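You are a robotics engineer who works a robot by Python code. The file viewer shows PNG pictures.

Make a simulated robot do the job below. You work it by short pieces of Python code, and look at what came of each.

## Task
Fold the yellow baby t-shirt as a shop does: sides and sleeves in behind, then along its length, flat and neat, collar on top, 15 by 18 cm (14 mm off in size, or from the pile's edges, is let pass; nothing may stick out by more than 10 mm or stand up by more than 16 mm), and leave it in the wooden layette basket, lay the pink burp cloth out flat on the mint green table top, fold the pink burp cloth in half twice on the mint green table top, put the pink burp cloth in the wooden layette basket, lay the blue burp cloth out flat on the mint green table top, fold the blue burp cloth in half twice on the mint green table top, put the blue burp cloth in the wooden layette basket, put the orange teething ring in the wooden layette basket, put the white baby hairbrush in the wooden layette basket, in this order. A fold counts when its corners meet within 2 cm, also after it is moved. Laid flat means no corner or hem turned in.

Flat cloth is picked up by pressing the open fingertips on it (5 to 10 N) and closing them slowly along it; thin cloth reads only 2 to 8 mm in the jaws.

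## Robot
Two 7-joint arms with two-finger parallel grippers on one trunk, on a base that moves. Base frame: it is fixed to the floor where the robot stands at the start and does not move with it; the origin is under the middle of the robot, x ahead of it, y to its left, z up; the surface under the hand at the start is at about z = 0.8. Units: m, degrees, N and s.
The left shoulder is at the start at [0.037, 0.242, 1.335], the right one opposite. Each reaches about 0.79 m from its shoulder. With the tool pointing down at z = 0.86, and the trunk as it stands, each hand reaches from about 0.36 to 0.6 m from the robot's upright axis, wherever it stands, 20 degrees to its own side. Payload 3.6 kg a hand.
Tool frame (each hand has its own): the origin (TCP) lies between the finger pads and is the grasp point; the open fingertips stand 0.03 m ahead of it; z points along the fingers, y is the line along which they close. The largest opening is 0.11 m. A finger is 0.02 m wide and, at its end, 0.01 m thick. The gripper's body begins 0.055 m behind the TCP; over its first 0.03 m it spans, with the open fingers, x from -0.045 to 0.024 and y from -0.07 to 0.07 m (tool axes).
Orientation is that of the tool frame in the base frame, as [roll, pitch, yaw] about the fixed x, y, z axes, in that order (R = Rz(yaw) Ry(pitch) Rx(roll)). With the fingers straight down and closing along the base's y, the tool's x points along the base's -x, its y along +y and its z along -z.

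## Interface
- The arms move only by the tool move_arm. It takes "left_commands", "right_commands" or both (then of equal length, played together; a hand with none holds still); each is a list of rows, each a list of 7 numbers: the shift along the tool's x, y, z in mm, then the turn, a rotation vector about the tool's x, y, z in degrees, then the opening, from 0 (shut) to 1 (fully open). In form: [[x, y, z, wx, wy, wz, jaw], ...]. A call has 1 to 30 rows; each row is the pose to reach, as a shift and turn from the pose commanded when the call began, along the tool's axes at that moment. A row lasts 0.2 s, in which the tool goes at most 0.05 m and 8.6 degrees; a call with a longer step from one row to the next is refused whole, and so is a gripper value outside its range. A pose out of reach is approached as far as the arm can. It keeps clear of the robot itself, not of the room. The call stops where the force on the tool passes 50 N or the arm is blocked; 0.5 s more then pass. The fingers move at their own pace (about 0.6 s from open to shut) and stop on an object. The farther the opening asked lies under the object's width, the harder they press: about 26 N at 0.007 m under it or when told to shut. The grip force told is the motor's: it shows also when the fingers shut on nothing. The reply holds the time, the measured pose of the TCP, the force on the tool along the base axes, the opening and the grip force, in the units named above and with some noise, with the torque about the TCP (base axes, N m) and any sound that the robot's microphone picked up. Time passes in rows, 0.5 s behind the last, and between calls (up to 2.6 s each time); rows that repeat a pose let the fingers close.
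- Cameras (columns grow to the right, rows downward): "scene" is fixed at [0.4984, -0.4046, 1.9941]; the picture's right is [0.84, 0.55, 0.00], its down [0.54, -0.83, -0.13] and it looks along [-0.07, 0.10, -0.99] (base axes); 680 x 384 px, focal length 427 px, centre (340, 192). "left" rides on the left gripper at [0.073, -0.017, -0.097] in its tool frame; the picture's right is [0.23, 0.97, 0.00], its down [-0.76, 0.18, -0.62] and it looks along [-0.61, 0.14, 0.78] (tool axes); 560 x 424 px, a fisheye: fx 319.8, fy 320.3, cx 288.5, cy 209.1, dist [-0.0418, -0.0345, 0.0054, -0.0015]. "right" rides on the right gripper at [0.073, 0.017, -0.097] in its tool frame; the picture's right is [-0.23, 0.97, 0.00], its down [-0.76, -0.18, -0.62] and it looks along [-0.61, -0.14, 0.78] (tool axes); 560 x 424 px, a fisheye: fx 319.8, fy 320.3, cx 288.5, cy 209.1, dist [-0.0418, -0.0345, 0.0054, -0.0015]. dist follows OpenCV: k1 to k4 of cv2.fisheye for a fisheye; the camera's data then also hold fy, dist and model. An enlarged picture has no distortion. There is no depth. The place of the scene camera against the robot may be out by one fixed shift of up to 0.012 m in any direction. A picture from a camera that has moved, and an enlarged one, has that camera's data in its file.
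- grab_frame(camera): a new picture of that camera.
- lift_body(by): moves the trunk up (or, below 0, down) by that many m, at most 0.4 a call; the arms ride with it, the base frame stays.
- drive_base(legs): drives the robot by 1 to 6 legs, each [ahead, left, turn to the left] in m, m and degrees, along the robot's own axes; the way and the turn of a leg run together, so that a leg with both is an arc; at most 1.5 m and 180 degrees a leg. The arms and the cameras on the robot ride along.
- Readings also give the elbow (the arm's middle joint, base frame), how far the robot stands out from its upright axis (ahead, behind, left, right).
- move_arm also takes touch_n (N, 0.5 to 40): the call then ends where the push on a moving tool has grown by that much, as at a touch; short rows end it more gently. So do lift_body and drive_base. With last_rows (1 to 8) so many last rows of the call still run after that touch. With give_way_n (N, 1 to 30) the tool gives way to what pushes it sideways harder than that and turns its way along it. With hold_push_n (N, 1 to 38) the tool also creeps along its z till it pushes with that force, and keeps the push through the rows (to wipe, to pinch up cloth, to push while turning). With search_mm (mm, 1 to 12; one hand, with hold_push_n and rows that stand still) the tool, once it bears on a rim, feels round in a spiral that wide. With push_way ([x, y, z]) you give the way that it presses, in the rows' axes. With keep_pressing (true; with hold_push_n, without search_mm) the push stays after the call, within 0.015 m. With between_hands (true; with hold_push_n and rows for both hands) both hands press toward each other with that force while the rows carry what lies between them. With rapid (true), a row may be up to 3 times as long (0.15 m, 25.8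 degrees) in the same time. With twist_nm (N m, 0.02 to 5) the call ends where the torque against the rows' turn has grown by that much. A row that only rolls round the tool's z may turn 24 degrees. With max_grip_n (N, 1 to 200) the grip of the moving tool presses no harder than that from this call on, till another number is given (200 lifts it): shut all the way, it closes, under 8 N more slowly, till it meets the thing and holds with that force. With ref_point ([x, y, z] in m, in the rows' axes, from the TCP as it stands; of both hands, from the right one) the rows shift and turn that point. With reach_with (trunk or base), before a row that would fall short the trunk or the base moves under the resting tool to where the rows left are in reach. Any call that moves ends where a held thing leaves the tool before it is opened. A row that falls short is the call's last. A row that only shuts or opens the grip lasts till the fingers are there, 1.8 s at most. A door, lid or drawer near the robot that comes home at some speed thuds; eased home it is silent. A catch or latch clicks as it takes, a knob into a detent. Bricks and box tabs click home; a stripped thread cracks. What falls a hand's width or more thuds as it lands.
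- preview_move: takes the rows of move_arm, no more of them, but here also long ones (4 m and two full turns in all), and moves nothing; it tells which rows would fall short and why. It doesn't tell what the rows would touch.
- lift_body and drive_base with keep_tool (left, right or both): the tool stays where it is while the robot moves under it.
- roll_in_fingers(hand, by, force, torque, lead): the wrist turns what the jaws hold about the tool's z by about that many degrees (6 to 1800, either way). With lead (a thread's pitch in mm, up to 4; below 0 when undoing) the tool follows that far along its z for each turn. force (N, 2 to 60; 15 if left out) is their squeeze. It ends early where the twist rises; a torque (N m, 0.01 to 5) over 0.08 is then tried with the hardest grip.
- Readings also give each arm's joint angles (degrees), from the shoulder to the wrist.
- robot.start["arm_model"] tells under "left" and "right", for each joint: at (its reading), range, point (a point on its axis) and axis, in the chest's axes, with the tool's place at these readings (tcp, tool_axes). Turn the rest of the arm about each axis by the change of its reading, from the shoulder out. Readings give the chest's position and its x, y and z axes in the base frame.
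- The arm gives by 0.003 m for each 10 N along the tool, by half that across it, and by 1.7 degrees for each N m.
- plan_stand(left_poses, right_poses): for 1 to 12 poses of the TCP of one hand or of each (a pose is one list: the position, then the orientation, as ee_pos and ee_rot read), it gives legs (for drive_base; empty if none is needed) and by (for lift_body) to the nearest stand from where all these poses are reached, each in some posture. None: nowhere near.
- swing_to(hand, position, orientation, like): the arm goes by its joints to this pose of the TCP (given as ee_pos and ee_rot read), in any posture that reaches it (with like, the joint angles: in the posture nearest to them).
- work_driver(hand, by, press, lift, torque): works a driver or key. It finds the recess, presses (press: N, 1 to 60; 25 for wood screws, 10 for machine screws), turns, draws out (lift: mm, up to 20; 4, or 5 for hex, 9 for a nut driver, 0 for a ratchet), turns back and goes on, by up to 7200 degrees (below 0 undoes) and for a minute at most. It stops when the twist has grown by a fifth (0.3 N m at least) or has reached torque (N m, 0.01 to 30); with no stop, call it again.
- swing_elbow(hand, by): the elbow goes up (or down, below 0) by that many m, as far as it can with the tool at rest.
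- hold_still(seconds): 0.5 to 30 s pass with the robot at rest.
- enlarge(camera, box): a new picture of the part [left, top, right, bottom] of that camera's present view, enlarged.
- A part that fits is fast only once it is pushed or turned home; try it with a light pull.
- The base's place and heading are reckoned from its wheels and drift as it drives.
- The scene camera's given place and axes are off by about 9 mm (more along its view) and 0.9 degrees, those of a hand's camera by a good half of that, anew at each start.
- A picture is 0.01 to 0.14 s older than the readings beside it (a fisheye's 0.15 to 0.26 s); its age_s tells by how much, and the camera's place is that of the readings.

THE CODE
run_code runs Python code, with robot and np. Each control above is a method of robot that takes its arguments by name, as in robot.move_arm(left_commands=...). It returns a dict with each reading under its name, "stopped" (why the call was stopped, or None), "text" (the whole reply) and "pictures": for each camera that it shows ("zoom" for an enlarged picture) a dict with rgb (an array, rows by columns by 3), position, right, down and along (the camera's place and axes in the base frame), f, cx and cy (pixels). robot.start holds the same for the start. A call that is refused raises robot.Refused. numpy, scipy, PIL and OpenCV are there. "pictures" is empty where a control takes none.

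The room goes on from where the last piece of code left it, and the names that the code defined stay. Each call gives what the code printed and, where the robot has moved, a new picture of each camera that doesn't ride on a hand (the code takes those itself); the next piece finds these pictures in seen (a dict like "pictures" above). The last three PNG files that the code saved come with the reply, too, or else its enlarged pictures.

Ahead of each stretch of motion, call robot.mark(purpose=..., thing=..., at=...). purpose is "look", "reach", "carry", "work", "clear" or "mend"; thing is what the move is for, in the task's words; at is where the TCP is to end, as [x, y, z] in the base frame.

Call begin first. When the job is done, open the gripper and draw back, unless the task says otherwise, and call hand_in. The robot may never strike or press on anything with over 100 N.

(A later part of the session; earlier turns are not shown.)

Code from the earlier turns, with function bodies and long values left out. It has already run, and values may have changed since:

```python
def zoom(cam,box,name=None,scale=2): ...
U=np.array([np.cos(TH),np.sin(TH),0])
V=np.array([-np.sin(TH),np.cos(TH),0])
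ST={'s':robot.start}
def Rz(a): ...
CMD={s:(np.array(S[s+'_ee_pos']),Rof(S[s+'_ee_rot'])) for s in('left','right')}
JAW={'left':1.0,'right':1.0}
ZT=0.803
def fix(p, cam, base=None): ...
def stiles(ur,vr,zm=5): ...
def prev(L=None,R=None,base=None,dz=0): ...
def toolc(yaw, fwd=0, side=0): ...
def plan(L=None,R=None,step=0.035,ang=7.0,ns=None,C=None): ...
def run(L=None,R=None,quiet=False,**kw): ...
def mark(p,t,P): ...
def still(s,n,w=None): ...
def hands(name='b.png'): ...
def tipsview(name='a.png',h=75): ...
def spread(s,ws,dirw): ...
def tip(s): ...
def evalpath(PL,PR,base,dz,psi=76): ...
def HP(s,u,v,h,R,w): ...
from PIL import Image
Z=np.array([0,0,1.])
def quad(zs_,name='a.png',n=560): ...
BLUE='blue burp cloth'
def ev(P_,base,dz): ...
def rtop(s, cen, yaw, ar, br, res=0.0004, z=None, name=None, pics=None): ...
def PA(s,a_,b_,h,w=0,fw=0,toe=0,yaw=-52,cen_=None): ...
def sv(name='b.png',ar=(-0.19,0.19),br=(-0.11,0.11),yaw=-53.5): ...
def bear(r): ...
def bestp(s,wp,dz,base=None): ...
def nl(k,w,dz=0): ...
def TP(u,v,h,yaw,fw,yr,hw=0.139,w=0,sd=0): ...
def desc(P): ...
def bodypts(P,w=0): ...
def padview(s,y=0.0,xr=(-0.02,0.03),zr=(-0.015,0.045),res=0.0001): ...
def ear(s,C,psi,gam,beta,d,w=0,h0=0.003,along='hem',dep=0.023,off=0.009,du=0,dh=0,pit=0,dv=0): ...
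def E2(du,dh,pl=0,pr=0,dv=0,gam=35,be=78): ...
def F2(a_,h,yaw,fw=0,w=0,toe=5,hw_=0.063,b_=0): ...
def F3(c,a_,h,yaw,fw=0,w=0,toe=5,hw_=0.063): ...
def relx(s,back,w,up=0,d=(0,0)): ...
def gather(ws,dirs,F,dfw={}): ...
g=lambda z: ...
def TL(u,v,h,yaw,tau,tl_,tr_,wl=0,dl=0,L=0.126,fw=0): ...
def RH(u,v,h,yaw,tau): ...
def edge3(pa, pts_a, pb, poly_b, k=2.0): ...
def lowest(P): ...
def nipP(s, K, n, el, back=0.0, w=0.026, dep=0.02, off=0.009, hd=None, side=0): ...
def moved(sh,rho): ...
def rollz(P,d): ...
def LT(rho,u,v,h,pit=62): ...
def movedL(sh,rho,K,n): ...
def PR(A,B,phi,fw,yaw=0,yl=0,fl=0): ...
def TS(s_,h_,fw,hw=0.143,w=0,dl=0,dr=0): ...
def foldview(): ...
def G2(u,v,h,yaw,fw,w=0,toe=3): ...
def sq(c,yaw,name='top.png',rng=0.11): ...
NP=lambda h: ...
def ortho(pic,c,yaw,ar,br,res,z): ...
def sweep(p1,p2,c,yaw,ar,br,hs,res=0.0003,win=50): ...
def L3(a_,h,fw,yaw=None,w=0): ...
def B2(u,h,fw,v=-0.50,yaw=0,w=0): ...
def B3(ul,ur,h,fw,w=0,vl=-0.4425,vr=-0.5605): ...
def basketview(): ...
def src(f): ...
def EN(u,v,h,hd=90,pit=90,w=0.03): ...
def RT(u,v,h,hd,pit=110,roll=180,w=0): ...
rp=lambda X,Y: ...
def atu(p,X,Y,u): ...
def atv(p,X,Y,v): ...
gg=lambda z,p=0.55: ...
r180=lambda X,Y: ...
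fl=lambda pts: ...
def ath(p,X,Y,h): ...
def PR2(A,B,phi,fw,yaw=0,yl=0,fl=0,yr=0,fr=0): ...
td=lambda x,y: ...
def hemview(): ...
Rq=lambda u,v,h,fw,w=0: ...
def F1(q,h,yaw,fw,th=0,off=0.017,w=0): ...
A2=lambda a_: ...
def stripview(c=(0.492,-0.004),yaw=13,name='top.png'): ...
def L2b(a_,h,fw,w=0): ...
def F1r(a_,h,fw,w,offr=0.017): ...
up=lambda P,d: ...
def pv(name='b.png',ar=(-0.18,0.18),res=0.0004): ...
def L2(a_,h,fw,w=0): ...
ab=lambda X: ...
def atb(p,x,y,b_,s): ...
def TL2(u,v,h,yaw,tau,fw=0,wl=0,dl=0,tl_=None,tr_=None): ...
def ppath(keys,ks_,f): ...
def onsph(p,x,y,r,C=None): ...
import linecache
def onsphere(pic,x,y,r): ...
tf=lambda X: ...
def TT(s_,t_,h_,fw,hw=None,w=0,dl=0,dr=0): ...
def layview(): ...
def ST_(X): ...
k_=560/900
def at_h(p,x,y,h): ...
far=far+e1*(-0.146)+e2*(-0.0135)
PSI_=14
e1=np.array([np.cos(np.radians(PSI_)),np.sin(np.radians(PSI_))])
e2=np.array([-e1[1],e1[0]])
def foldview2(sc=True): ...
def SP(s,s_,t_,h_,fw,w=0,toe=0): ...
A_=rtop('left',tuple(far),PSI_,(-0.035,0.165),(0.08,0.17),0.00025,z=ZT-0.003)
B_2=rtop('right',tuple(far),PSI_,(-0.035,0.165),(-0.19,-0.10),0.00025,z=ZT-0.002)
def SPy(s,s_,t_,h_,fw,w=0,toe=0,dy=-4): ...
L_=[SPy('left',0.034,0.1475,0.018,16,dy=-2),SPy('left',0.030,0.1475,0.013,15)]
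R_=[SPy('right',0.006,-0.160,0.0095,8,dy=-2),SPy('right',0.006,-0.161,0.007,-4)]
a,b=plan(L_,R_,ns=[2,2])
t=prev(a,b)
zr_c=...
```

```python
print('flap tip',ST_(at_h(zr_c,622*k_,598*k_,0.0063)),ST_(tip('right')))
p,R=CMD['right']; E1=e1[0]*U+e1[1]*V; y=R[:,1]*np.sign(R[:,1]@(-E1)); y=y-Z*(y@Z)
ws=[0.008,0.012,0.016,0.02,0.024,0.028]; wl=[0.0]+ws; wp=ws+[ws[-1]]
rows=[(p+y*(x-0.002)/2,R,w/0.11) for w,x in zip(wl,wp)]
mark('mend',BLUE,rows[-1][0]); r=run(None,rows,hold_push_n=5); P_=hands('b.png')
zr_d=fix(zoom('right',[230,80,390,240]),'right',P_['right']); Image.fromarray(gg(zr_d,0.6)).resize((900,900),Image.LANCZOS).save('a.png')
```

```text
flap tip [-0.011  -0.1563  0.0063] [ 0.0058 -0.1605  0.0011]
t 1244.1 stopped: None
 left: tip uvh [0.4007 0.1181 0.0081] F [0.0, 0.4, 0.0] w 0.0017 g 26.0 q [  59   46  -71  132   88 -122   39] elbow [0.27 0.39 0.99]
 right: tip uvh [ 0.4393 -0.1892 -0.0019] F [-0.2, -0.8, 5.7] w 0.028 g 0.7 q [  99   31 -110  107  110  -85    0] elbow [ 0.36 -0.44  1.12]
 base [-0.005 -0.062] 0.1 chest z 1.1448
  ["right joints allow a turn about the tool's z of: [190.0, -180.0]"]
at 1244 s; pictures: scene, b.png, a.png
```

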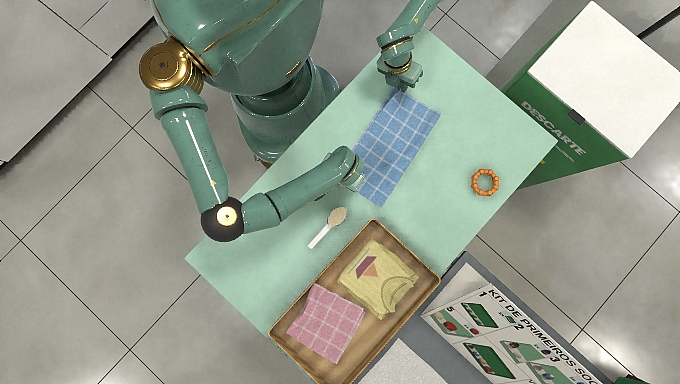

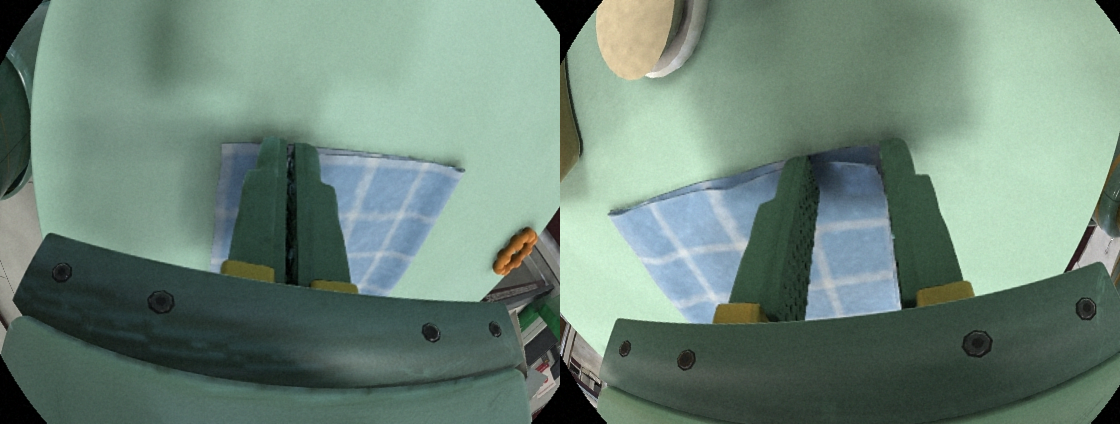

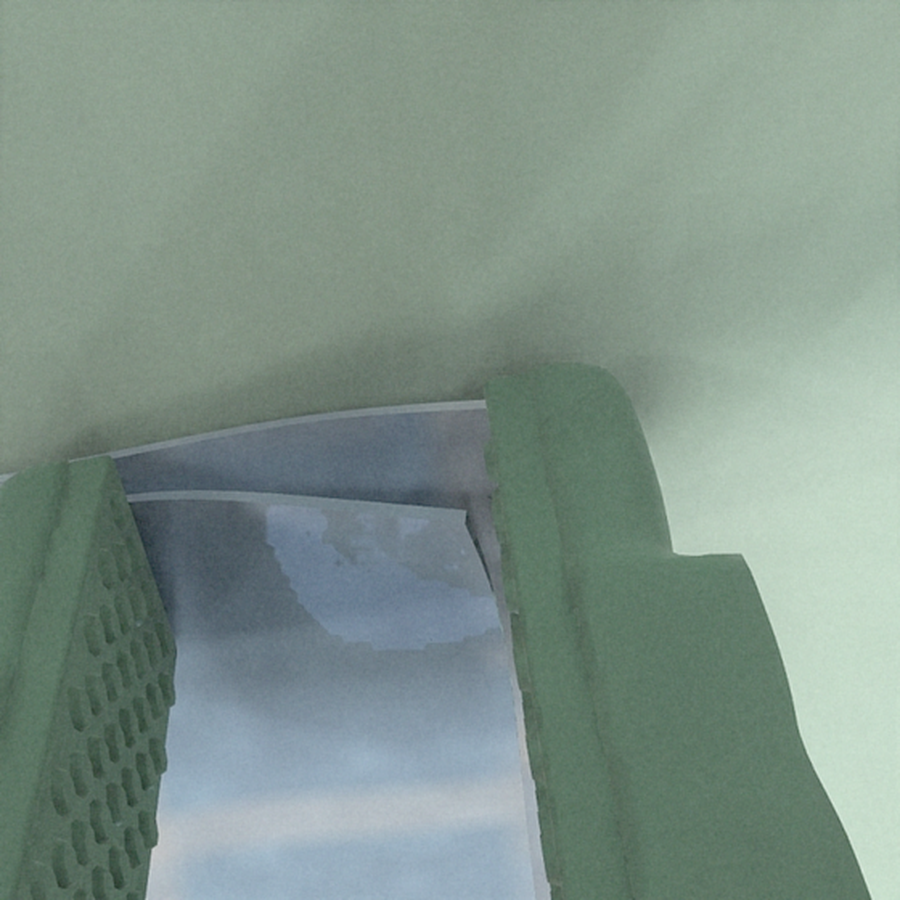

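```python
c_=far+e1*0.071+e2*(-0.014); cen=tuple(c_); YF=-80; print(cen)
for toe in(3,5):
  for bl_,br_ in((0.064,-0.056),(0.06,-0.06)):
    HV=[PA('left',0.003,bl_,0.028,0.06,toe=toe,yaw=YF),PA('right',0.003,br_,0.028,0.06,toe=toe,yaw=YF)]
    LO=[PA('left',0.003,bl_,0.004,0.06,toe=toe,yaw=YF),PA('right',0.003,br_,0.004,0.06,toe=toe,yaw=YF)]
    print(toe,bl_,ev([HV,LO],None,0),ev([HV,LO],(-0.02,-0.062,-8),0),ev([HV,LO],(-0.02,-0.03,-8),0))
ks=sorted([k for k in linecache.cache if k.startswith('code')],key=lambda k:int(k[4:]))
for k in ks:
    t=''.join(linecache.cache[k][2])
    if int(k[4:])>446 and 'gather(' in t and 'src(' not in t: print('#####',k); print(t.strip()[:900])
```

```text
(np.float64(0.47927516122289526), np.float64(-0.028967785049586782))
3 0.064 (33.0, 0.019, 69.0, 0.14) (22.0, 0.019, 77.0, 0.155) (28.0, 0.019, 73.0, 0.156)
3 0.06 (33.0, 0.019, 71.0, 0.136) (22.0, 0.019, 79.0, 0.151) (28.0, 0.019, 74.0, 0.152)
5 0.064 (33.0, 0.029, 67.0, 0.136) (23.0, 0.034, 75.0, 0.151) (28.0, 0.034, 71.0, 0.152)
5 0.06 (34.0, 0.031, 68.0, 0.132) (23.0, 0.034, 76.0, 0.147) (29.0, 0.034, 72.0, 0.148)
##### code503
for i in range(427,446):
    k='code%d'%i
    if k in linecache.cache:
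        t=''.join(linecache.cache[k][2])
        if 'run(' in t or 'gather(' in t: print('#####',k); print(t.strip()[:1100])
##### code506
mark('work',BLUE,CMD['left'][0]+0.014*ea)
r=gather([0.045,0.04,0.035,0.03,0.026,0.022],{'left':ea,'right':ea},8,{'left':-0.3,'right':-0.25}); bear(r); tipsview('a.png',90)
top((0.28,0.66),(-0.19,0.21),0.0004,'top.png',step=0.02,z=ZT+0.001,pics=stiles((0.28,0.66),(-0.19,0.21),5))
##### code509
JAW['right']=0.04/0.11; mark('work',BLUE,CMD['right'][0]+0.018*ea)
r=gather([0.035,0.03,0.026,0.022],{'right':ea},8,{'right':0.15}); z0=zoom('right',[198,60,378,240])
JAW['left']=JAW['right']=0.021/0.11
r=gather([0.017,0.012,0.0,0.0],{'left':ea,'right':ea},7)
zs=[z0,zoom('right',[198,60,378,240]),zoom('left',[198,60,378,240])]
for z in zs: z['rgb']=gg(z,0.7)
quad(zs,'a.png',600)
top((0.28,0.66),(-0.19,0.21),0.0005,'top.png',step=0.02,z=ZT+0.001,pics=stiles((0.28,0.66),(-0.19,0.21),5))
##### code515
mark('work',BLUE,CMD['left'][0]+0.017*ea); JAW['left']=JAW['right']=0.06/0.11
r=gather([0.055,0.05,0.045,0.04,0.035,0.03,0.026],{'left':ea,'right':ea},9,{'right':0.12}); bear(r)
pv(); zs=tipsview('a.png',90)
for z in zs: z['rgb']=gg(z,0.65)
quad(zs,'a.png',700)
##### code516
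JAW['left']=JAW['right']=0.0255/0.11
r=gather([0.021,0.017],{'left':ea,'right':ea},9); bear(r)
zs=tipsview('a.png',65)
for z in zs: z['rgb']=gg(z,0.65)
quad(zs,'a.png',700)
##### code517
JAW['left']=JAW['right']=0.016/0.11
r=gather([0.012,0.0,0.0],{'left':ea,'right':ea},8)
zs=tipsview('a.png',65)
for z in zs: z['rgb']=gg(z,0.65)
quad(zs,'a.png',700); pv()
at 1244 s; pictures: none, as the robot has not moved
```

```python
JAW['right']=0.028/0.11
HV=[PA('left',0.003,0.060,0.03,0.06,toe=4,yaw=YF),PA('right',0.003,-0.060,0.03,0.06,toe=4,yaw=YF)]
WL=[relx('left',0.003,0.016,d=-e1*0.004),relx('left',0.032,0.022,0.008,d=-e1*0.010),HP('left',0.43,0.10,0.062,Rz(-12)@toolc(-90,8,-2),0.035),HP('left',0.515,0.04,0.052,Rz(-52)@toolc(-90,2,-4),0.05),HV[0]]
WR=[relx('right',0.006,0.028),relx('right',0.03,0.03),HP('right',0.43,-0.16,0.055,Rz(-10)@toolc(90,0,2),0.04),HP('right',0.415,-0.09,0.05,Rz(-50)@toolc(90,0,4),0.05),HV[1]]
a,b=plan(WL,WR,ns=[1,2,4,6,5]); t=prev(a,b); e=evalpath(a,b,None,0); print(t,e)
if t.startswith('every') and e[1]>0.012:
    mark('reach',BLUE,a[-1][0]); run(a,b); P_=hands('b.png'); sv('top.png',yaw=YF)
    A_=rtop('right',cen,YF,(0.10,0.19),(-0.10,0.0),0.00015,z=ZT-0.001); B_2=rtop('right',cen,YF,(-0.19,-0.10),(-0.10,0.0),0.00015,z=ZT-0.001)
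    Image.fromarray(np.hstack([A_,B_2])).save('a.png')
```

```text
every row is in reach (6, np.float64(0.027), 72, np.float64(0.109))
t 1248.2 stopped: None
 left: tip uvh [ 0.539  -0.0218  0.0247] F [-0.3, 0.3, 0.1] w 0.0598 g 0.2 q [  70    6  -57   72  105 -134  -68] elbow [0.36 0.19 1.  ]
 right: tip uvh [ 0.4202 -0.0418  0.0251] F [-0.8, 0.2, 0.9] w 0.0599 g 0.1 q [ 110    4 -118  101  111  -73  106] elbow [ 0.39 -0.3   1.18]
 base [-0.005 -0.062] 0.1 chest z 1.1448
  ["left joints allow a turn about the tool's z of: [110.0, -250.0]", "right joints allow a turn about the tool's z of: [100.0, -290.0]"]
at 1248 s; pictures: scene, b.png, top.png, a.png
```

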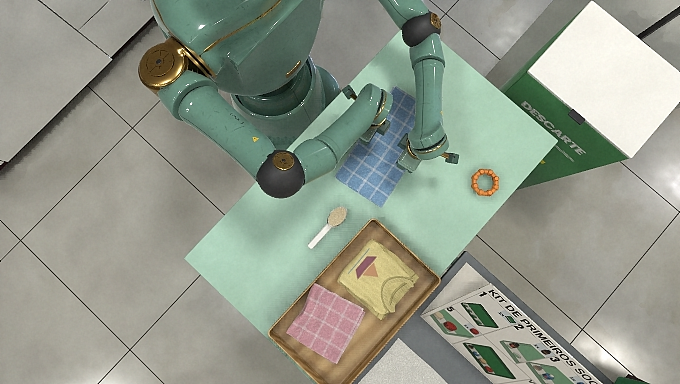

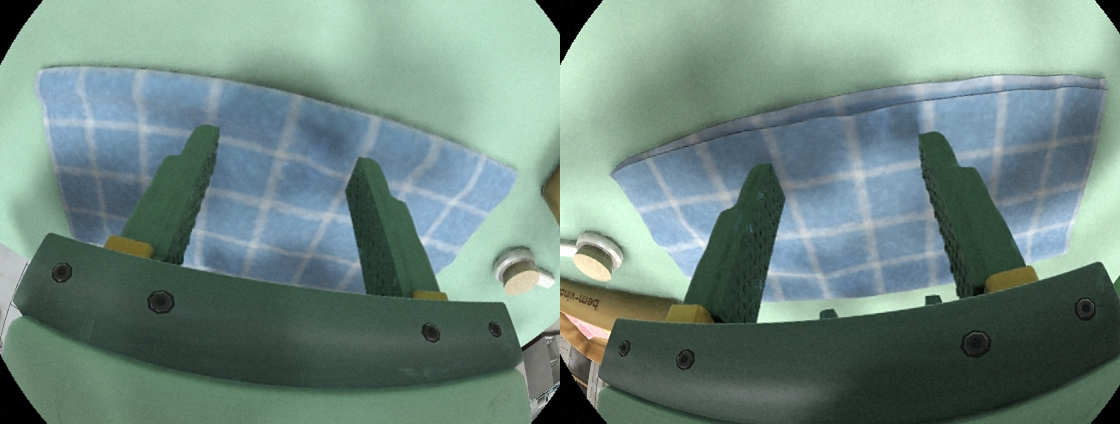

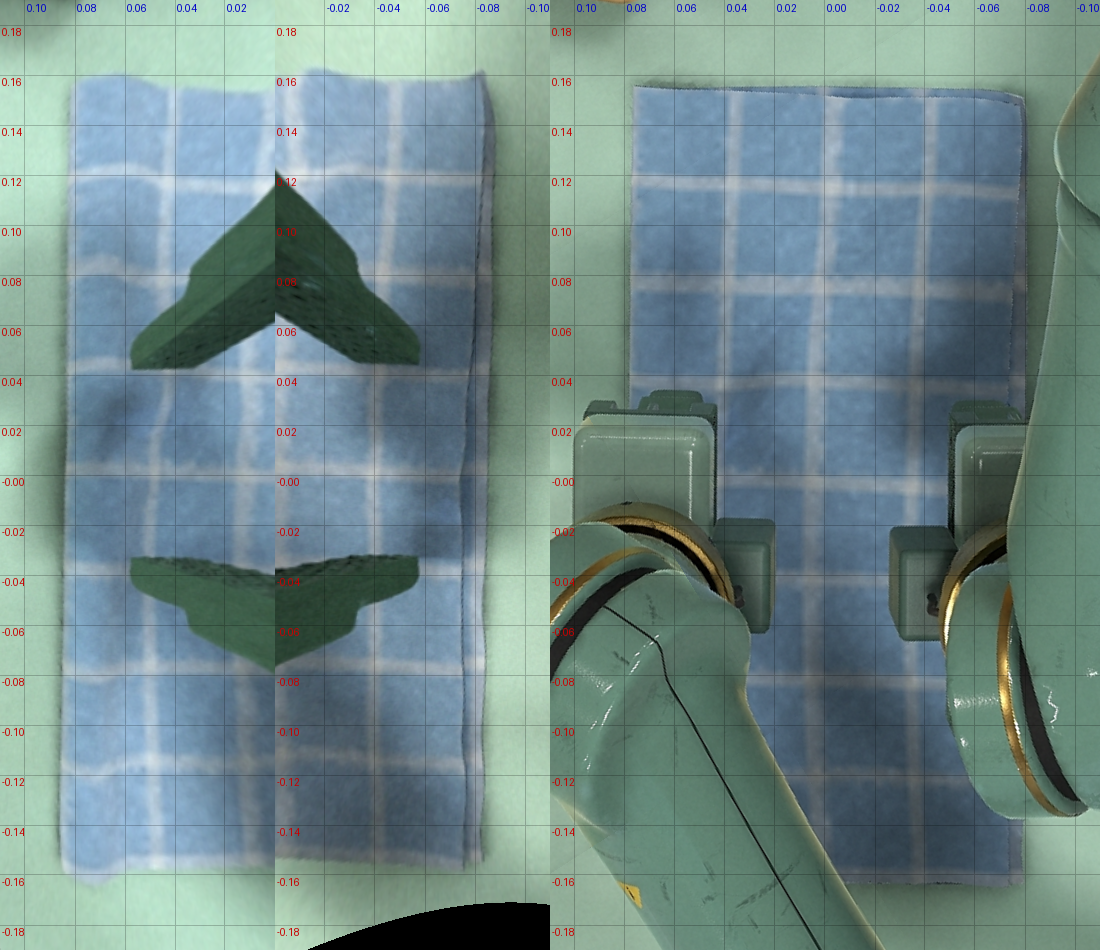

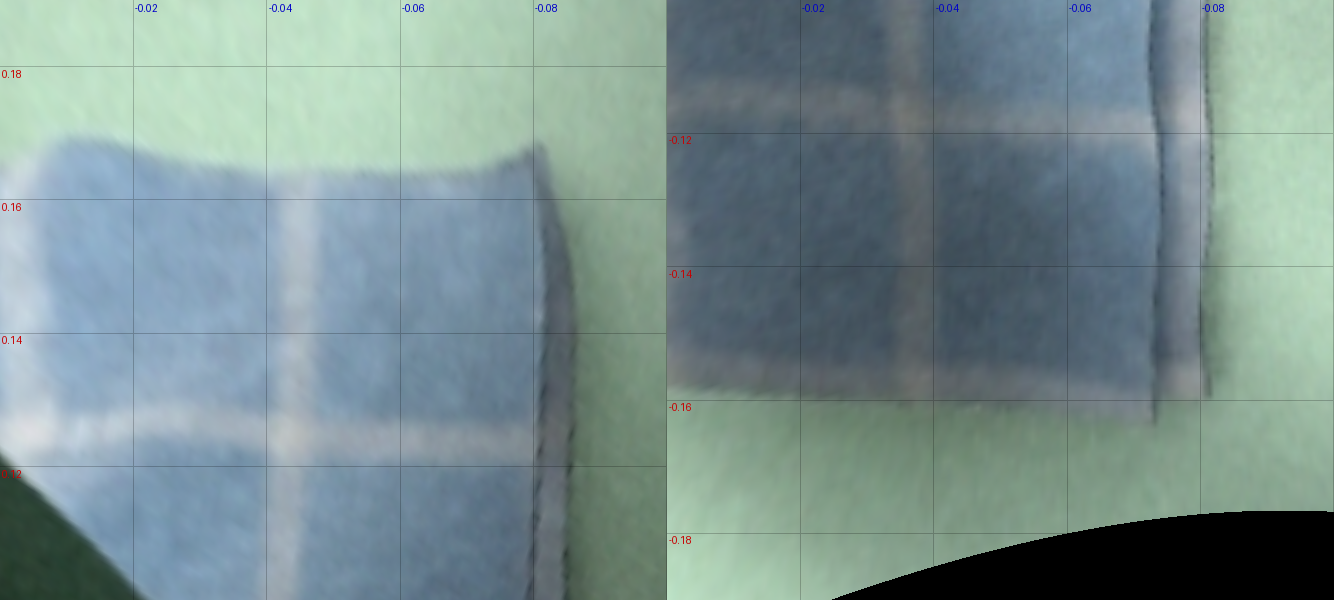

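```python
zr_e=fix(zoom('right',[35,140,95,200]),'right',P_['right']); Image.fromarray(gg(zr_e,0.6)).resize((900,900),Image.LANCZOS).save('a.png')
z_=zoom('scene',[326,166,350,188],'top.png',1.5)
```

```text
at 1248 s; pictures: a.png, top.png
```

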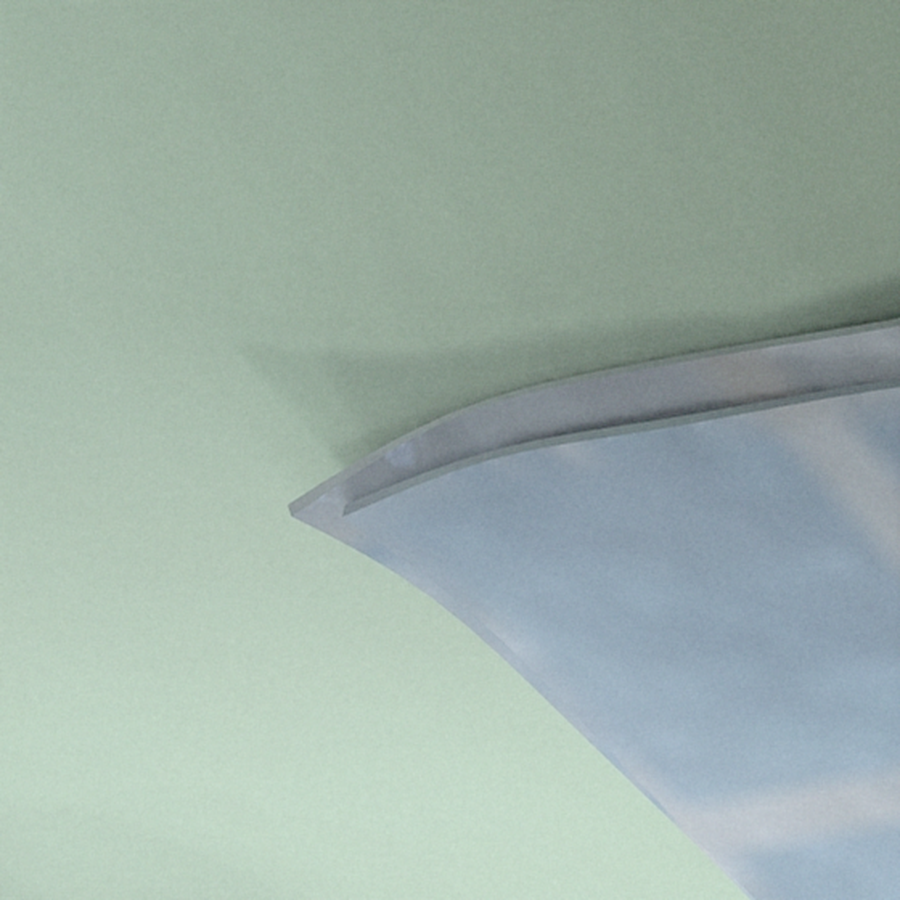

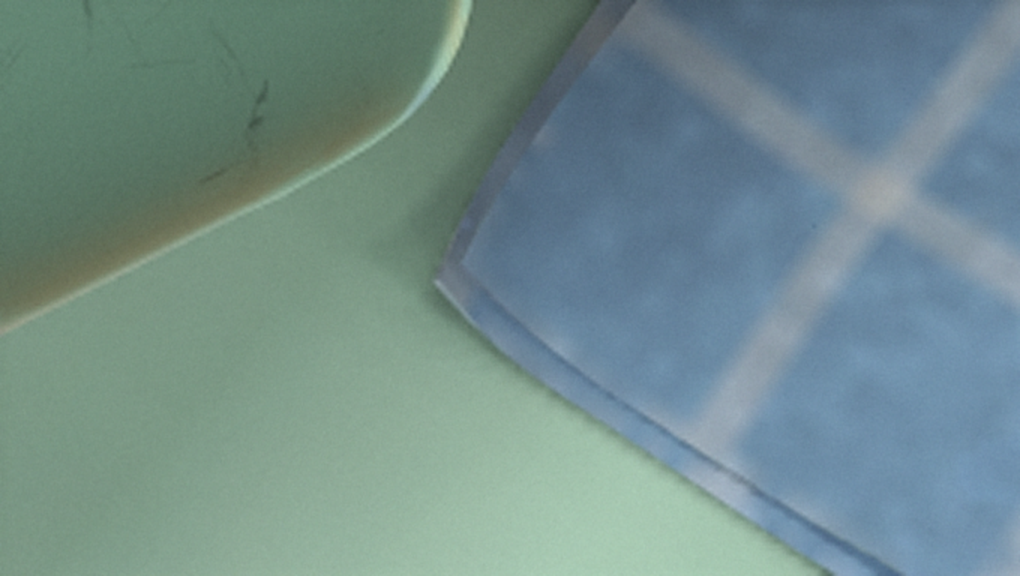

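```python
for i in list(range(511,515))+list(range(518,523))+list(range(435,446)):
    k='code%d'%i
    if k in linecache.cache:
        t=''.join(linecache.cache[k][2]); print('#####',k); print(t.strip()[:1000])
print(src(tipsview)); print(src(pv))
```

```text
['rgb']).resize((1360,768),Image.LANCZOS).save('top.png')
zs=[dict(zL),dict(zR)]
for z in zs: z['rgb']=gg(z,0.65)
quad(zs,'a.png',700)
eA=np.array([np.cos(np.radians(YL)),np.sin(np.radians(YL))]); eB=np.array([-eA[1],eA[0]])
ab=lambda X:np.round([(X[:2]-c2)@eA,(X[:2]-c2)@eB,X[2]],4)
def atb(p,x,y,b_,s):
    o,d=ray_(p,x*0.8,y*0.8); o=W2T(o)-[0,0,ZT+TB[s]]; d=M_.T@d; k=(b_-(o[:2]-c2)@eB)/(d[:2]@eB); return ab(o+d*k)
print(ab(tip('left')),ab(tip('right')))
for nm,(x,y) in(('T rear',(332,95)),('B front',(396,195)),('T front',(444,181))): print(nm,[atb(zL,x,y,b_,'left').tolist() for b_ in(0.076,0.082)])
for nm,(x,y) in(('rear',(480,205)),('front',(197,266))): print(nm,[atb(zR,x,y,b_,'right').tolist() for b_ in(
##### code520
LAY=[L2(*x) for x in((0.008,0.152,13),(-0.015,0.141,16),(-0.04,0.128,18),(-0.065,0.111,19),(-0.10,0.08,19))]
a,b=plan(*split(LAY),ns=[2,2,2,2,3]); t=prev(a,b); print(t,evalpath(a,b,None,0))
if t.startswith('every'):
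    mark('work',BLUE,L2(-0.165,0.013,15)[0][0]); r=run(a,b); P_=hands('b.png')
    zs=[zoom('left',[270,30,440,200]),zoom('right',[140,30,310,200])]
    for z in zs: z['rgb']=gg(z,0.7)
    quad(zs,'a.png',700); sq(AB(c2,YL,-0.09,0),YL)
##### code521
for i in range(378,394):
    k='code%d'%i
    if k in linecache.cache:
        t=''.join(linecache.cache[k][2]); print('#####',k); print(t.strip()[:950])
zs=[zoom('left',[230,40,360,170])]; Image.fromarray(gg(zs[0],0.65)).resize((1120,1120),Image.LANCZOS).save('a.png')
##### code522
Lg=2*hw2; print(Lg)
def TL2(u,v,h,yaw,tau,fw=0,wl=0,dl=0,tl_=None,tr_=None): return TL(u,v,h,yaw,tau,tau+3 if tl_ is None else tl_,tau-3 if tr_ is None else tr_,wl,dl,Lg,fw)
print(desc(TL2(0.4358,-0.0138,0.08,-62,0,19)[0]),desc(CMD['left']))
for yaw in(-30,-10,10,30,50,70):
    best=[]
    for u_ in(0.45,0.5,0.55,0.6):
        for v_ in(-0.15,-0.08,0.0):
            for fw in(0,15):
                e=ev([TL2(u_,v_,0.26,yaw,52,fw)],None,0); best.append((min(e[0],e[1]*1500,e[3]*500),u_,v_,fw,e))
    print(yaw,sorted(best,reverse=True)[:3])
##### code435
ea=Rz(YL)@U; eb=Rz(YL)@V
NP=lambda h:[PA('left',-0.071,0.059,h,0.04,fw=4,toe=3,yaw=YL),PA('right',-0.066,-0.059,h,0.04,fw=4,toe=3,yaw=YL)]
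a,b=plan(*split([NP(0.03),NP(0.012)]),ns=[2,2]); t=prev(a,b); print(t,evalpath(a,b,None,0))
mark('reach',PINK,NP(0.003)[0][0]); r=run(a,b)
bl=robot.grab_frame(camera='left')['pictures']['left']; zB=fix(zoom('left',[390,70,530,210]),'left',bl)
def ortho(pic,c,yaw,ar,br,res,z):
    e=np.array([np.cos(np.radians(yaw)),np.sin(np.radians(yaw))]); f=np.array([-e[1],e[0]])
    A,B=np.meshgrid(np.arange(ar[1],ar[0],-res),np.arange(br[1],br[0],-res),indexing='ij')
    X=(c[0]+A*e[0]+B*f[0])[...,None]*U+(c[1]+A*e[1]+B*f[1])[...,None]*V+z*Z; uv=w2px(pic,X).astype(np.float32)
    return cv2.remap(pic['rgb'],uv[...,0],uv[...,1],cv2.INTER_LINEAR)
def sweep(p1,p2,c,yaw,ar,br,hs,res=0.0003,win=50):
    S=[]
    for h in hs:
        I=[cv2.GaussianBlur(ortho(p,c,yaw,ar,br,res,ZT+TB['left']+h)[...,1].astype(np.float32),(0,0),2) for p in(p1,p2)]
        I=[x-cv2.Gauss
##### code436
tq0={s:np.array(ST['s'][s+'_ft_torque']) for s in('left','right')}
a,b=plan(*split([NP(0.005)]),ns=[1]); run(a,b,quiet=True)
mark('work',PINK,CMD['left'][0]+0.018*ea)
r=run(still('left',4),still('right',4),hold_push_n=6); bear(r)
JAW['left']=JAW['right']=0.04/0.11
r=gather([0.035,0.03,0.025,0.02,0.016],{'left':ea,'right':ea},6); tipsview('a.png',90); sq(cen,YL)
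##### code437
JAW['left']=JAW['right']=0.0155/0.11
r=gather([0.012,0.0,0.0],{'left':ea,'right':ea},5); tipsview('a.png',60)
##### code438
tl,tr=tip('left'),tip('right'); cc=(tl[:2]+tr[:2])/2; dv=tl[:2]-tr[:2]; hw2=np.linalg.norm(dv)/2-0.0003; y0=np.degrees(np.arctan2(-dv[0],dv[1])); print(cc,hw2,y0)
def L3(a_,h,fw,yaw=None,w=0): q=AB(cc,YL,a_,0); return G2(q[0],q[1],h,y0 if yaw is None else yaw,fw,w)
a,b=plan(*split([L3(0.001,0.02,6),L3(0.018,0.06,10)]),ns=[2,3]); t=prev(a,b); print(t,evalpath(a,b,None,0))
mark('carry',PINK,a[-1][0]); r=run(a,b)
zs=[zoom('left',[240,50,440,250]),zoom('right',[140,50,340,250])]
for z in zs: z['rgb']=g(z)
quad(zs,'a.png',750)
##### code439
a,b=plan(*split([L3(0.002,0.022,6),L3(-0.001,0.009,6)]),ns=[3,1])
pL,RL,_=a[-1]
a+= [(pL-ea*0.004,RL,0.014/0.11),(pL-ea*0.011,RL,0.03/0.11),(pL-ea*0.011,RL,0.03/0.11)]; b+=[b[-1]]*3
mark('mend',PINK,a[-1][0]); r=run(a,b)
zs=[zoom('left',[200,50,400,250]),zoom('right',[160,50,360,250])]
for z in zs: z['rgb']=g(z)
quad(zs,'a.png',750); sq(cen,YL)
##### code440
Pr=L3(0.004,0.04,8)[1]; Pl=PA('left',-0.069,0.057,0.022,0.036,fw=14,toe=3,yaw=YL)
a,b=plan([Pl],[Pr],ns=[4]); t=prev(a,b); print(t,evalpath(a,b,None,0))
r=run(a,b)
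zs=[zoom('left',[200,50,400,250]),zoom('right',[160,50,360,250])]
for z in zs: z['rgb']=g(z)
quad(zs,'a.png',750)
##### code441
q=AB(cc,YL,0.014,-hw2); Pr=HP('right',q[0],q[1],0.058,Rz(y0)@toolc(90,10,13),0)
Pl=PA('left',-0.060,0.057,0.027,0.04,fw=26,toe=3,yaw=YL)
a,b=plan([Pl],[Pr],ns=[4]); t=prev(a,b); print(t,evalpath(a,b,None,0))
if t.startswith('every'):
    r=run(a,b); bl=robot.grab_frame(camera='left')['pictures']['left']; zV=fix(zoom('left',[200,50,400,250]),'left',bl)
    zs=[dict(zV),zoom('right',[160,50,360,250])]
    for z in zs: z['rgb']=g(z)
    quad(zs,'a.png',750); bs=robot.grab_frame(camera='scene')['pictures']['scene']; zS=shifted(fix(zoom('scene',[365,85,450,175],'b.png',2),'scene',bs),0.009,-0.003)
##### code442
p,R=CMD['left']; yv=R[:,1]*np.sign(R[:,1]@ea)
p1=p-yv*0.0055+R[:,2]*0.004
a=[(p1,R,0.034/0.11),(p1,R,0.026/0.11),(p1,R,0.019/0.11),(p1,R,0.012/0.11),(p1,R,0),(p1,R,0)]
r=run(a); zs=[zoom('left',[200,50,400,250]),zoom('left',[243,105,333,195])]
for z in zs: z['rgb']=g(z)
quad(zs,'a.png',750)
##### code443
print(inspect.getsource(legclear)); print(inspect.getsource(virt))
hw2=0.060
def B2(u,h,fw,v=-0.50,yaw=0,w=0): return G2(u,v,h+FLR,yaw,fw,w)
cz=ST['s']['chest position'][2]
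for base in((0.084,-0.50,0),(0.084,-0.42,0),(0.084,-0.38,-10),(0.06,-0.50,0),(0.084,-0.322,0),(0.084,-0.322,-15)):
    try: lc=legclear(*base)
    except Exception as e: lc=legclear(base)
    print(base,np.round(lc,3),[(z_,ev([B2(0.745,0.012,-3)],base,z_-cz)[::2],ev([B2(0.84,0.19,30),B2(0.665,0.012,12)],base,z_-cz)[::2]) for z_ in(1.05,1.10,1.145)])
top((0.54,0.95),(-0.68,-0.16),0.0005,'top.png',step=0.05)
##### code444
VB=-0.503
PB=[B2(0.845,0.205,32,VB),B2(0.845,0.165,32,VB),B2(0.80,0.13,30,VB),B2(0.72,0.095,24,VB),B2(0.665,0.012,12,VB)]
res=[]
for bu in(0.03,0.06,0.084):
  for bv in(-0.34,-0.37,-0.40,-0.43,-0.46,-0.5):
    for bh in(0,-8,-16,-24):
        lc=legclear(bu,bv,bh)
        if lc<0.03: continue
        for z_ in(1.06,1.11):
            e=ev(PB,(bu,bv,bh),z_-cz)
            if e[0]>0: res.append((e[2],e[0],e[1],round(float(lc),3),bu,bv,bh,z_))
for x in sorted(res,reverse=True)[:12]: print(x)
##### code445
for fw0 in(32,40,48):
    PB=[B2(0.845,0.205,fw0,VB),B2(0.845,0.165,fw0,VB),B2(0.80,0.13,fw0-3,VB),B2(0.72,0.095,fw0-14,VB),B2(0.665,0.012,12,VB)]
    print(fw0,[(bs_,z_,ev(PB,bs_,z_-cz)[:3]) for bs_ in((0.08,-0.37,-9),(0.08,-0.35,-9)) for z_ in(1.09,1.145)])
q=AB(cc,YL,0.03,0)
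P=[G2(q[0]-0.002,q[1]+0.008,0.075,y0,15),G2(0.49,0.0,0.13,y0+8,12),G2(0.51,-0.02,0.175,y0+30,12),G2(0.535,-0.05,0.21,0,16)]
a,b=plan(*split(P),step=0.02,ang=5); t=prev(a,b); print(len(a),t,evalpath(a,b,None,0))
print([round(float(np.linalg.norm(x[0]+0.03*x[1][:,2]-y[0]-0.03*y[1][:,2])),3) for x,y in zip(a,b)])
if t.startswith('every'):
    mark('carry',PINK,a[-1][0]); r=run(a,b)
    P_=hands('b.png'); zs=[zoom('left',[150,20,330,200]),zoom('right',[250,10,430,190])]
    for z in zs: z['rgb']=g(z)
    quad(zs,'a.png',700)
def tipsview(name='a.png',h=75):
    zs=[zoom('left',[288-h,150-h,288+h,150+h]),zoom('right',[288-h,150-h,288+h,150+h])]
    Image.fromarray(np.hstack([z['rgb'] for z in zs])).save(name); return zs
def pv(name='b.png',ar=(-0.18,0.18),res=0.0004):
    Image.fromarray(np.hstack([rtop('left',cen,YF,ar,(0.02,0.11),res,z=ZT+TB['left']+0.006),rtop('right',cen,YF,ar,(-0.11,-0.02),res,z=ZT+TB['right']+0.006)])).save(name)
at 1248 s; pictures: none, as the robot has not moved
```

```python
ea=Rz(YF)@U; eb=Rz(YF)@V
tq0={s:np.array(ST['s'][s+'_ft_torque']) for s in('left','right')}
WL=[PA('left',0.0025,0.065,0.018,0.06,fw=-0.2,toe=3,yaw=YF),PA('left',0.0025,0.065,0.006,0.06,fw=-0.2,toe=3,yaw=YF)]
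WR=[PA('right',0.003,-0.069,0.016,0.06,toe=3,yaw=YF),PA('right',0.003,-0.069,0.004,0.06,toe=3,yaw=YF)]
a,b=plan(WL,WR,ns=[1,2]); t=prev(a,b); print(t,evalpath(a,b,None,0))
if t.startswith('every'):
    mark('reach',BLUE,WL[-1][0]); r=run(a,b,quiet=True)
    r=run(still('left',5),still('right',5),hold_push_n=9); bear(r)
    pv(ar=(-0.1,0.1),res=0.0002); zs=tipsview('a.png',110)
```

```text
every row is in reach (34, np.float64(0.031), 69, np.float64(0.129))
t 1250.6 stopped: None
 left: tip uvh [ 0.5439 -0.0202 -0.0043] F [1.7, 0.9, 9.9] w 0.0598 g 0.1 q [  66    5  -55   69   95 -130  -74] elbow [0.35 0.18 0.98]
 right: tip uvh [ 0.4126 -0.0445 -0.0027] F [-2.4, -0.5, 9.8] w 0.0599 g 0.3 q [ 107    4 -119  101  107  -71  106] elbow [ 0.39 -0.3   1.16]
 base [-0.005 -0.062] 0.1 chest z 1.1453
  ["left joints allow a turn about the tool's z of: [90.0, -250.0]", "right joints allow a turn about the tool's z of: [90.0, -280.0]"]
left load at a=-0.0023 of +-0.032
right load at a=0.0220 of +-0.032
at 1251 s; pictures: scene, b.png, a.png
```

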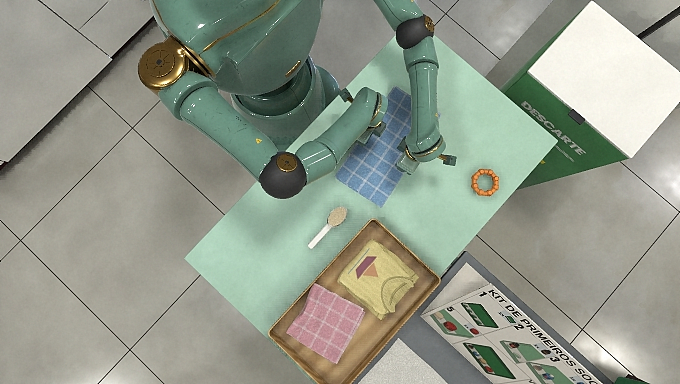

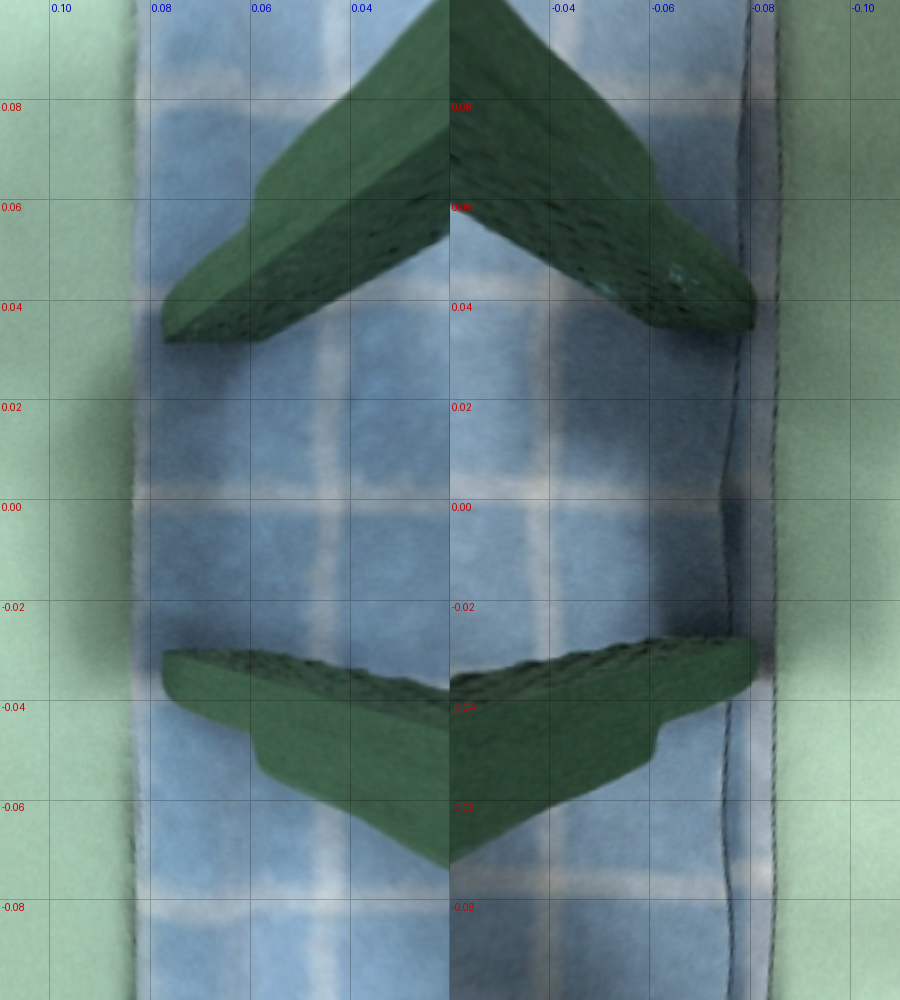

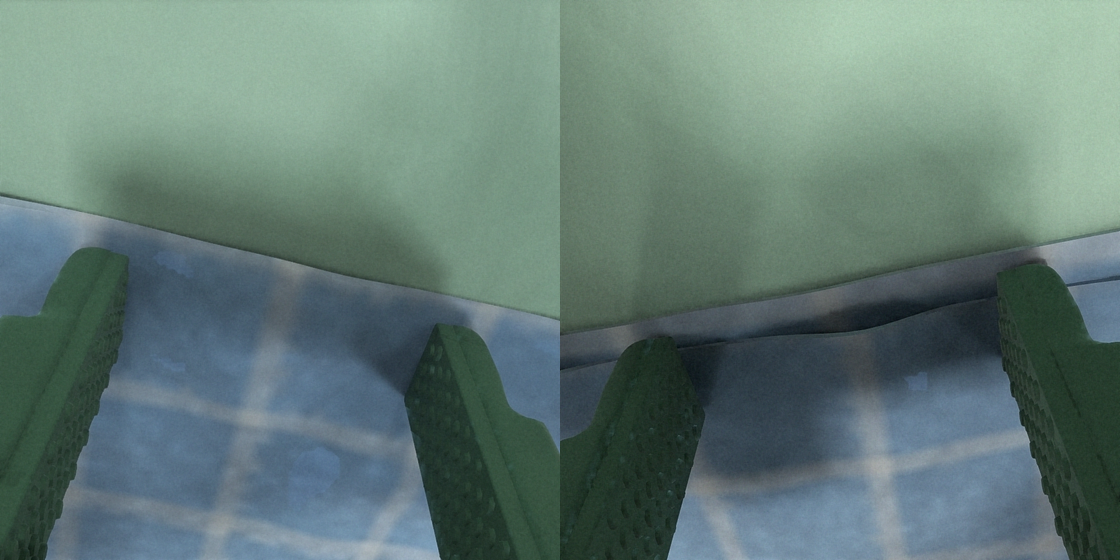

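```python
JAW['left']=JAW['right']=0.06/0.11
mark('work',BLUE,CMD['left'][0]+0.028*ea)
r=gather([0.055,0.05,0.045,0.04],{'left':ea,'right':ea},9,{'right':0.36}); bear(r)
pv(ar=(-0.1,0.1),res=0.0002); zs=tipsview('a.png',90)
for z in zs: z['rgb']=gg(z,0.6)
quad(zs,'a.png',700)
```

```text
t 1252.1 stopped: None
 left: tip uvh [ 0.5453 -0.03   -0.004 ] F [0.6, 1.6, 8.0] w 0.038 g 0.1 q [  67    3  -56   67   95 -129  -74] elbow [0.35 0.17 0.98]
 right: tip uvh [ 0.4136 -0.0533 -0.003 ] F [-1.1, 2.0, 9.0] w 0.0388 g 0.1 q [ 107    5 -120  102  106  -71  106] elbow [ 0.39 -0.31  1.16]
 base [-0.005 -0.062] 0.1 chest z 1.1452
  ["left joints allow a turn about the tool's z of: [90.0, -250.0]", "right joints allow a turn about the tool's z of: [90.0, -280.0]"]
left load at a=0.0186 of +-0.021
right load at a=0.0067 of +-0.021
at 1252 s; pictures: scene, b.png, a.png
```

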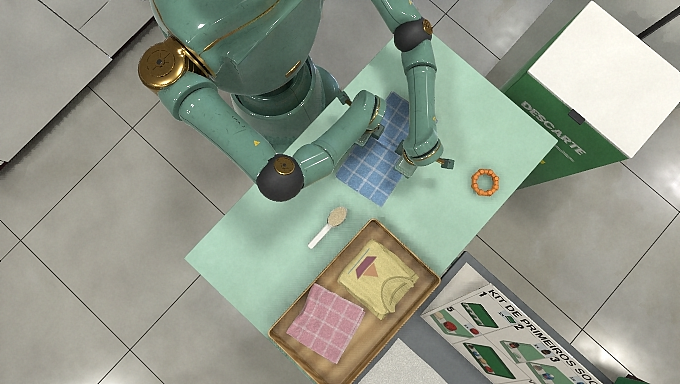

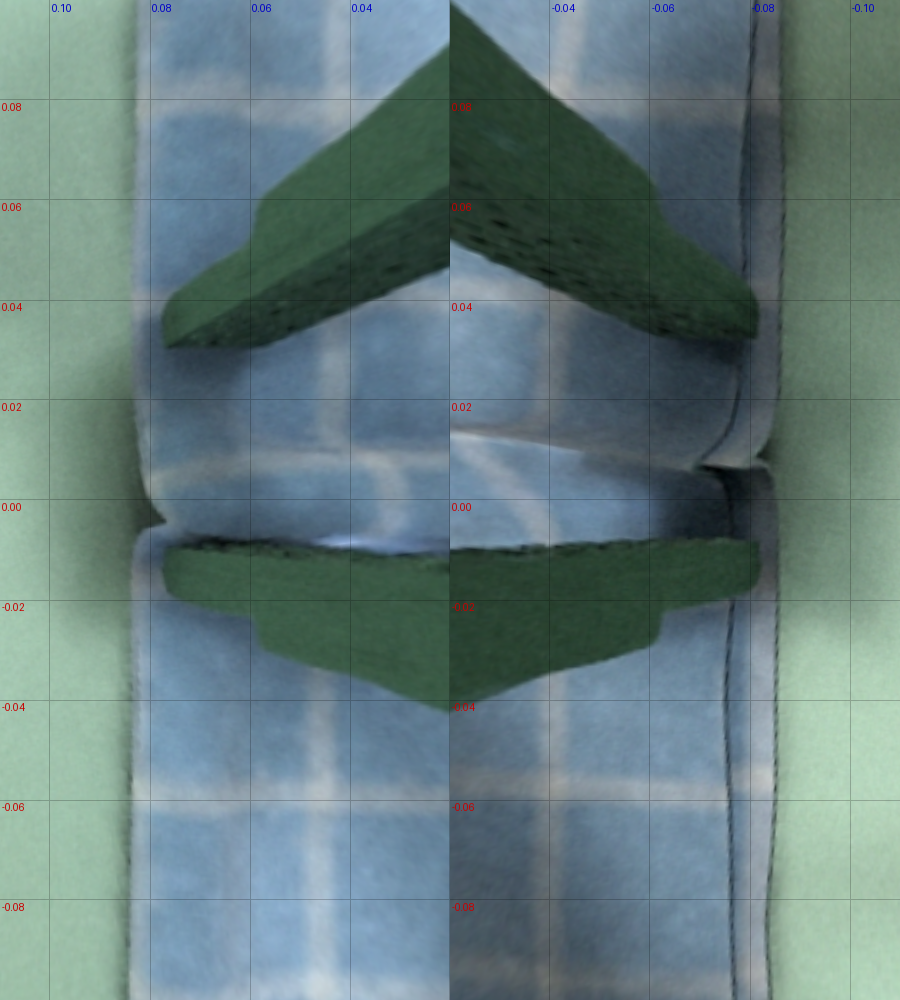

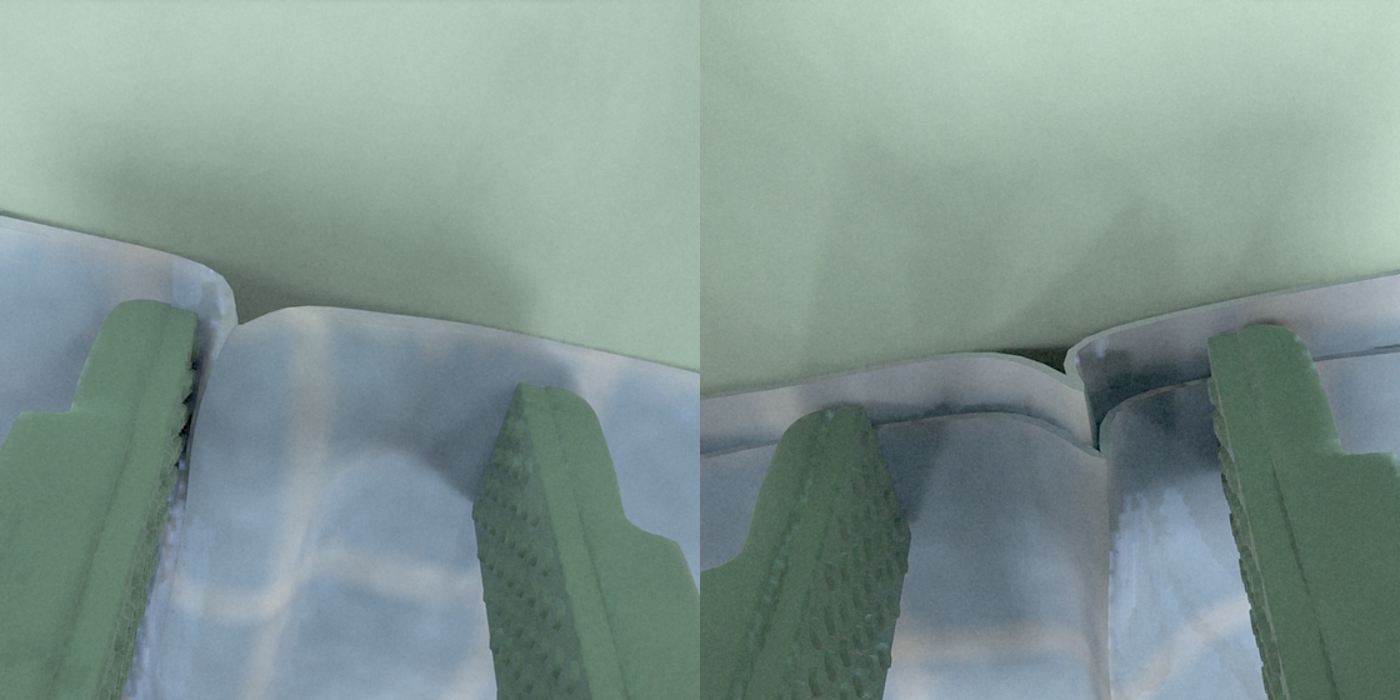

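```python
JAW['left']=JAW['right']=0.0385/0.11
r=gather([0.034,0.03,0.026,0.022],{'left':ea,'right':ea},9,{'left':0.25,'right':0.08}); bear(r)
pv(ar=(-0.1,0.1),res=0.0002); zs=tipsview('a.png',80)
for z in zs: z['rgb']=gg(z,0.6)
quad(zs,'a.png',700)
```

```text
t 1253.3 stopped: None
 left: tip uvh [ 0.547  -0.0371 -0.0041] F [-0.1, 1.8, 8.0] w 0.0205 g 0.8 q [  68    2  -56   66   93 -128  -75] elbow [0.35 0.17 0.98]
 right: tip uvh [ 0.4152 -0.0614 -0.0028] F [-1.5, 1.1, 9.7] w 0.0216 g 0.3 q [ 107    7 -120  103  106  -71  105] elbow [ 0.39 -0.31  1.16]
 base [-0.005 -0.062] 0.1 chest z 1.1452
  ["left joints allow a turn about the tool's z of: [90.0, -250.0]", "right joints allow a turn about the tool's z of: [70.0, -280.0]"]
left load at a=0.0031 of +-0.012
right load at a=0.0004 of +-0.013
at 1253 s; pictures: scene, b.png, a.png
```

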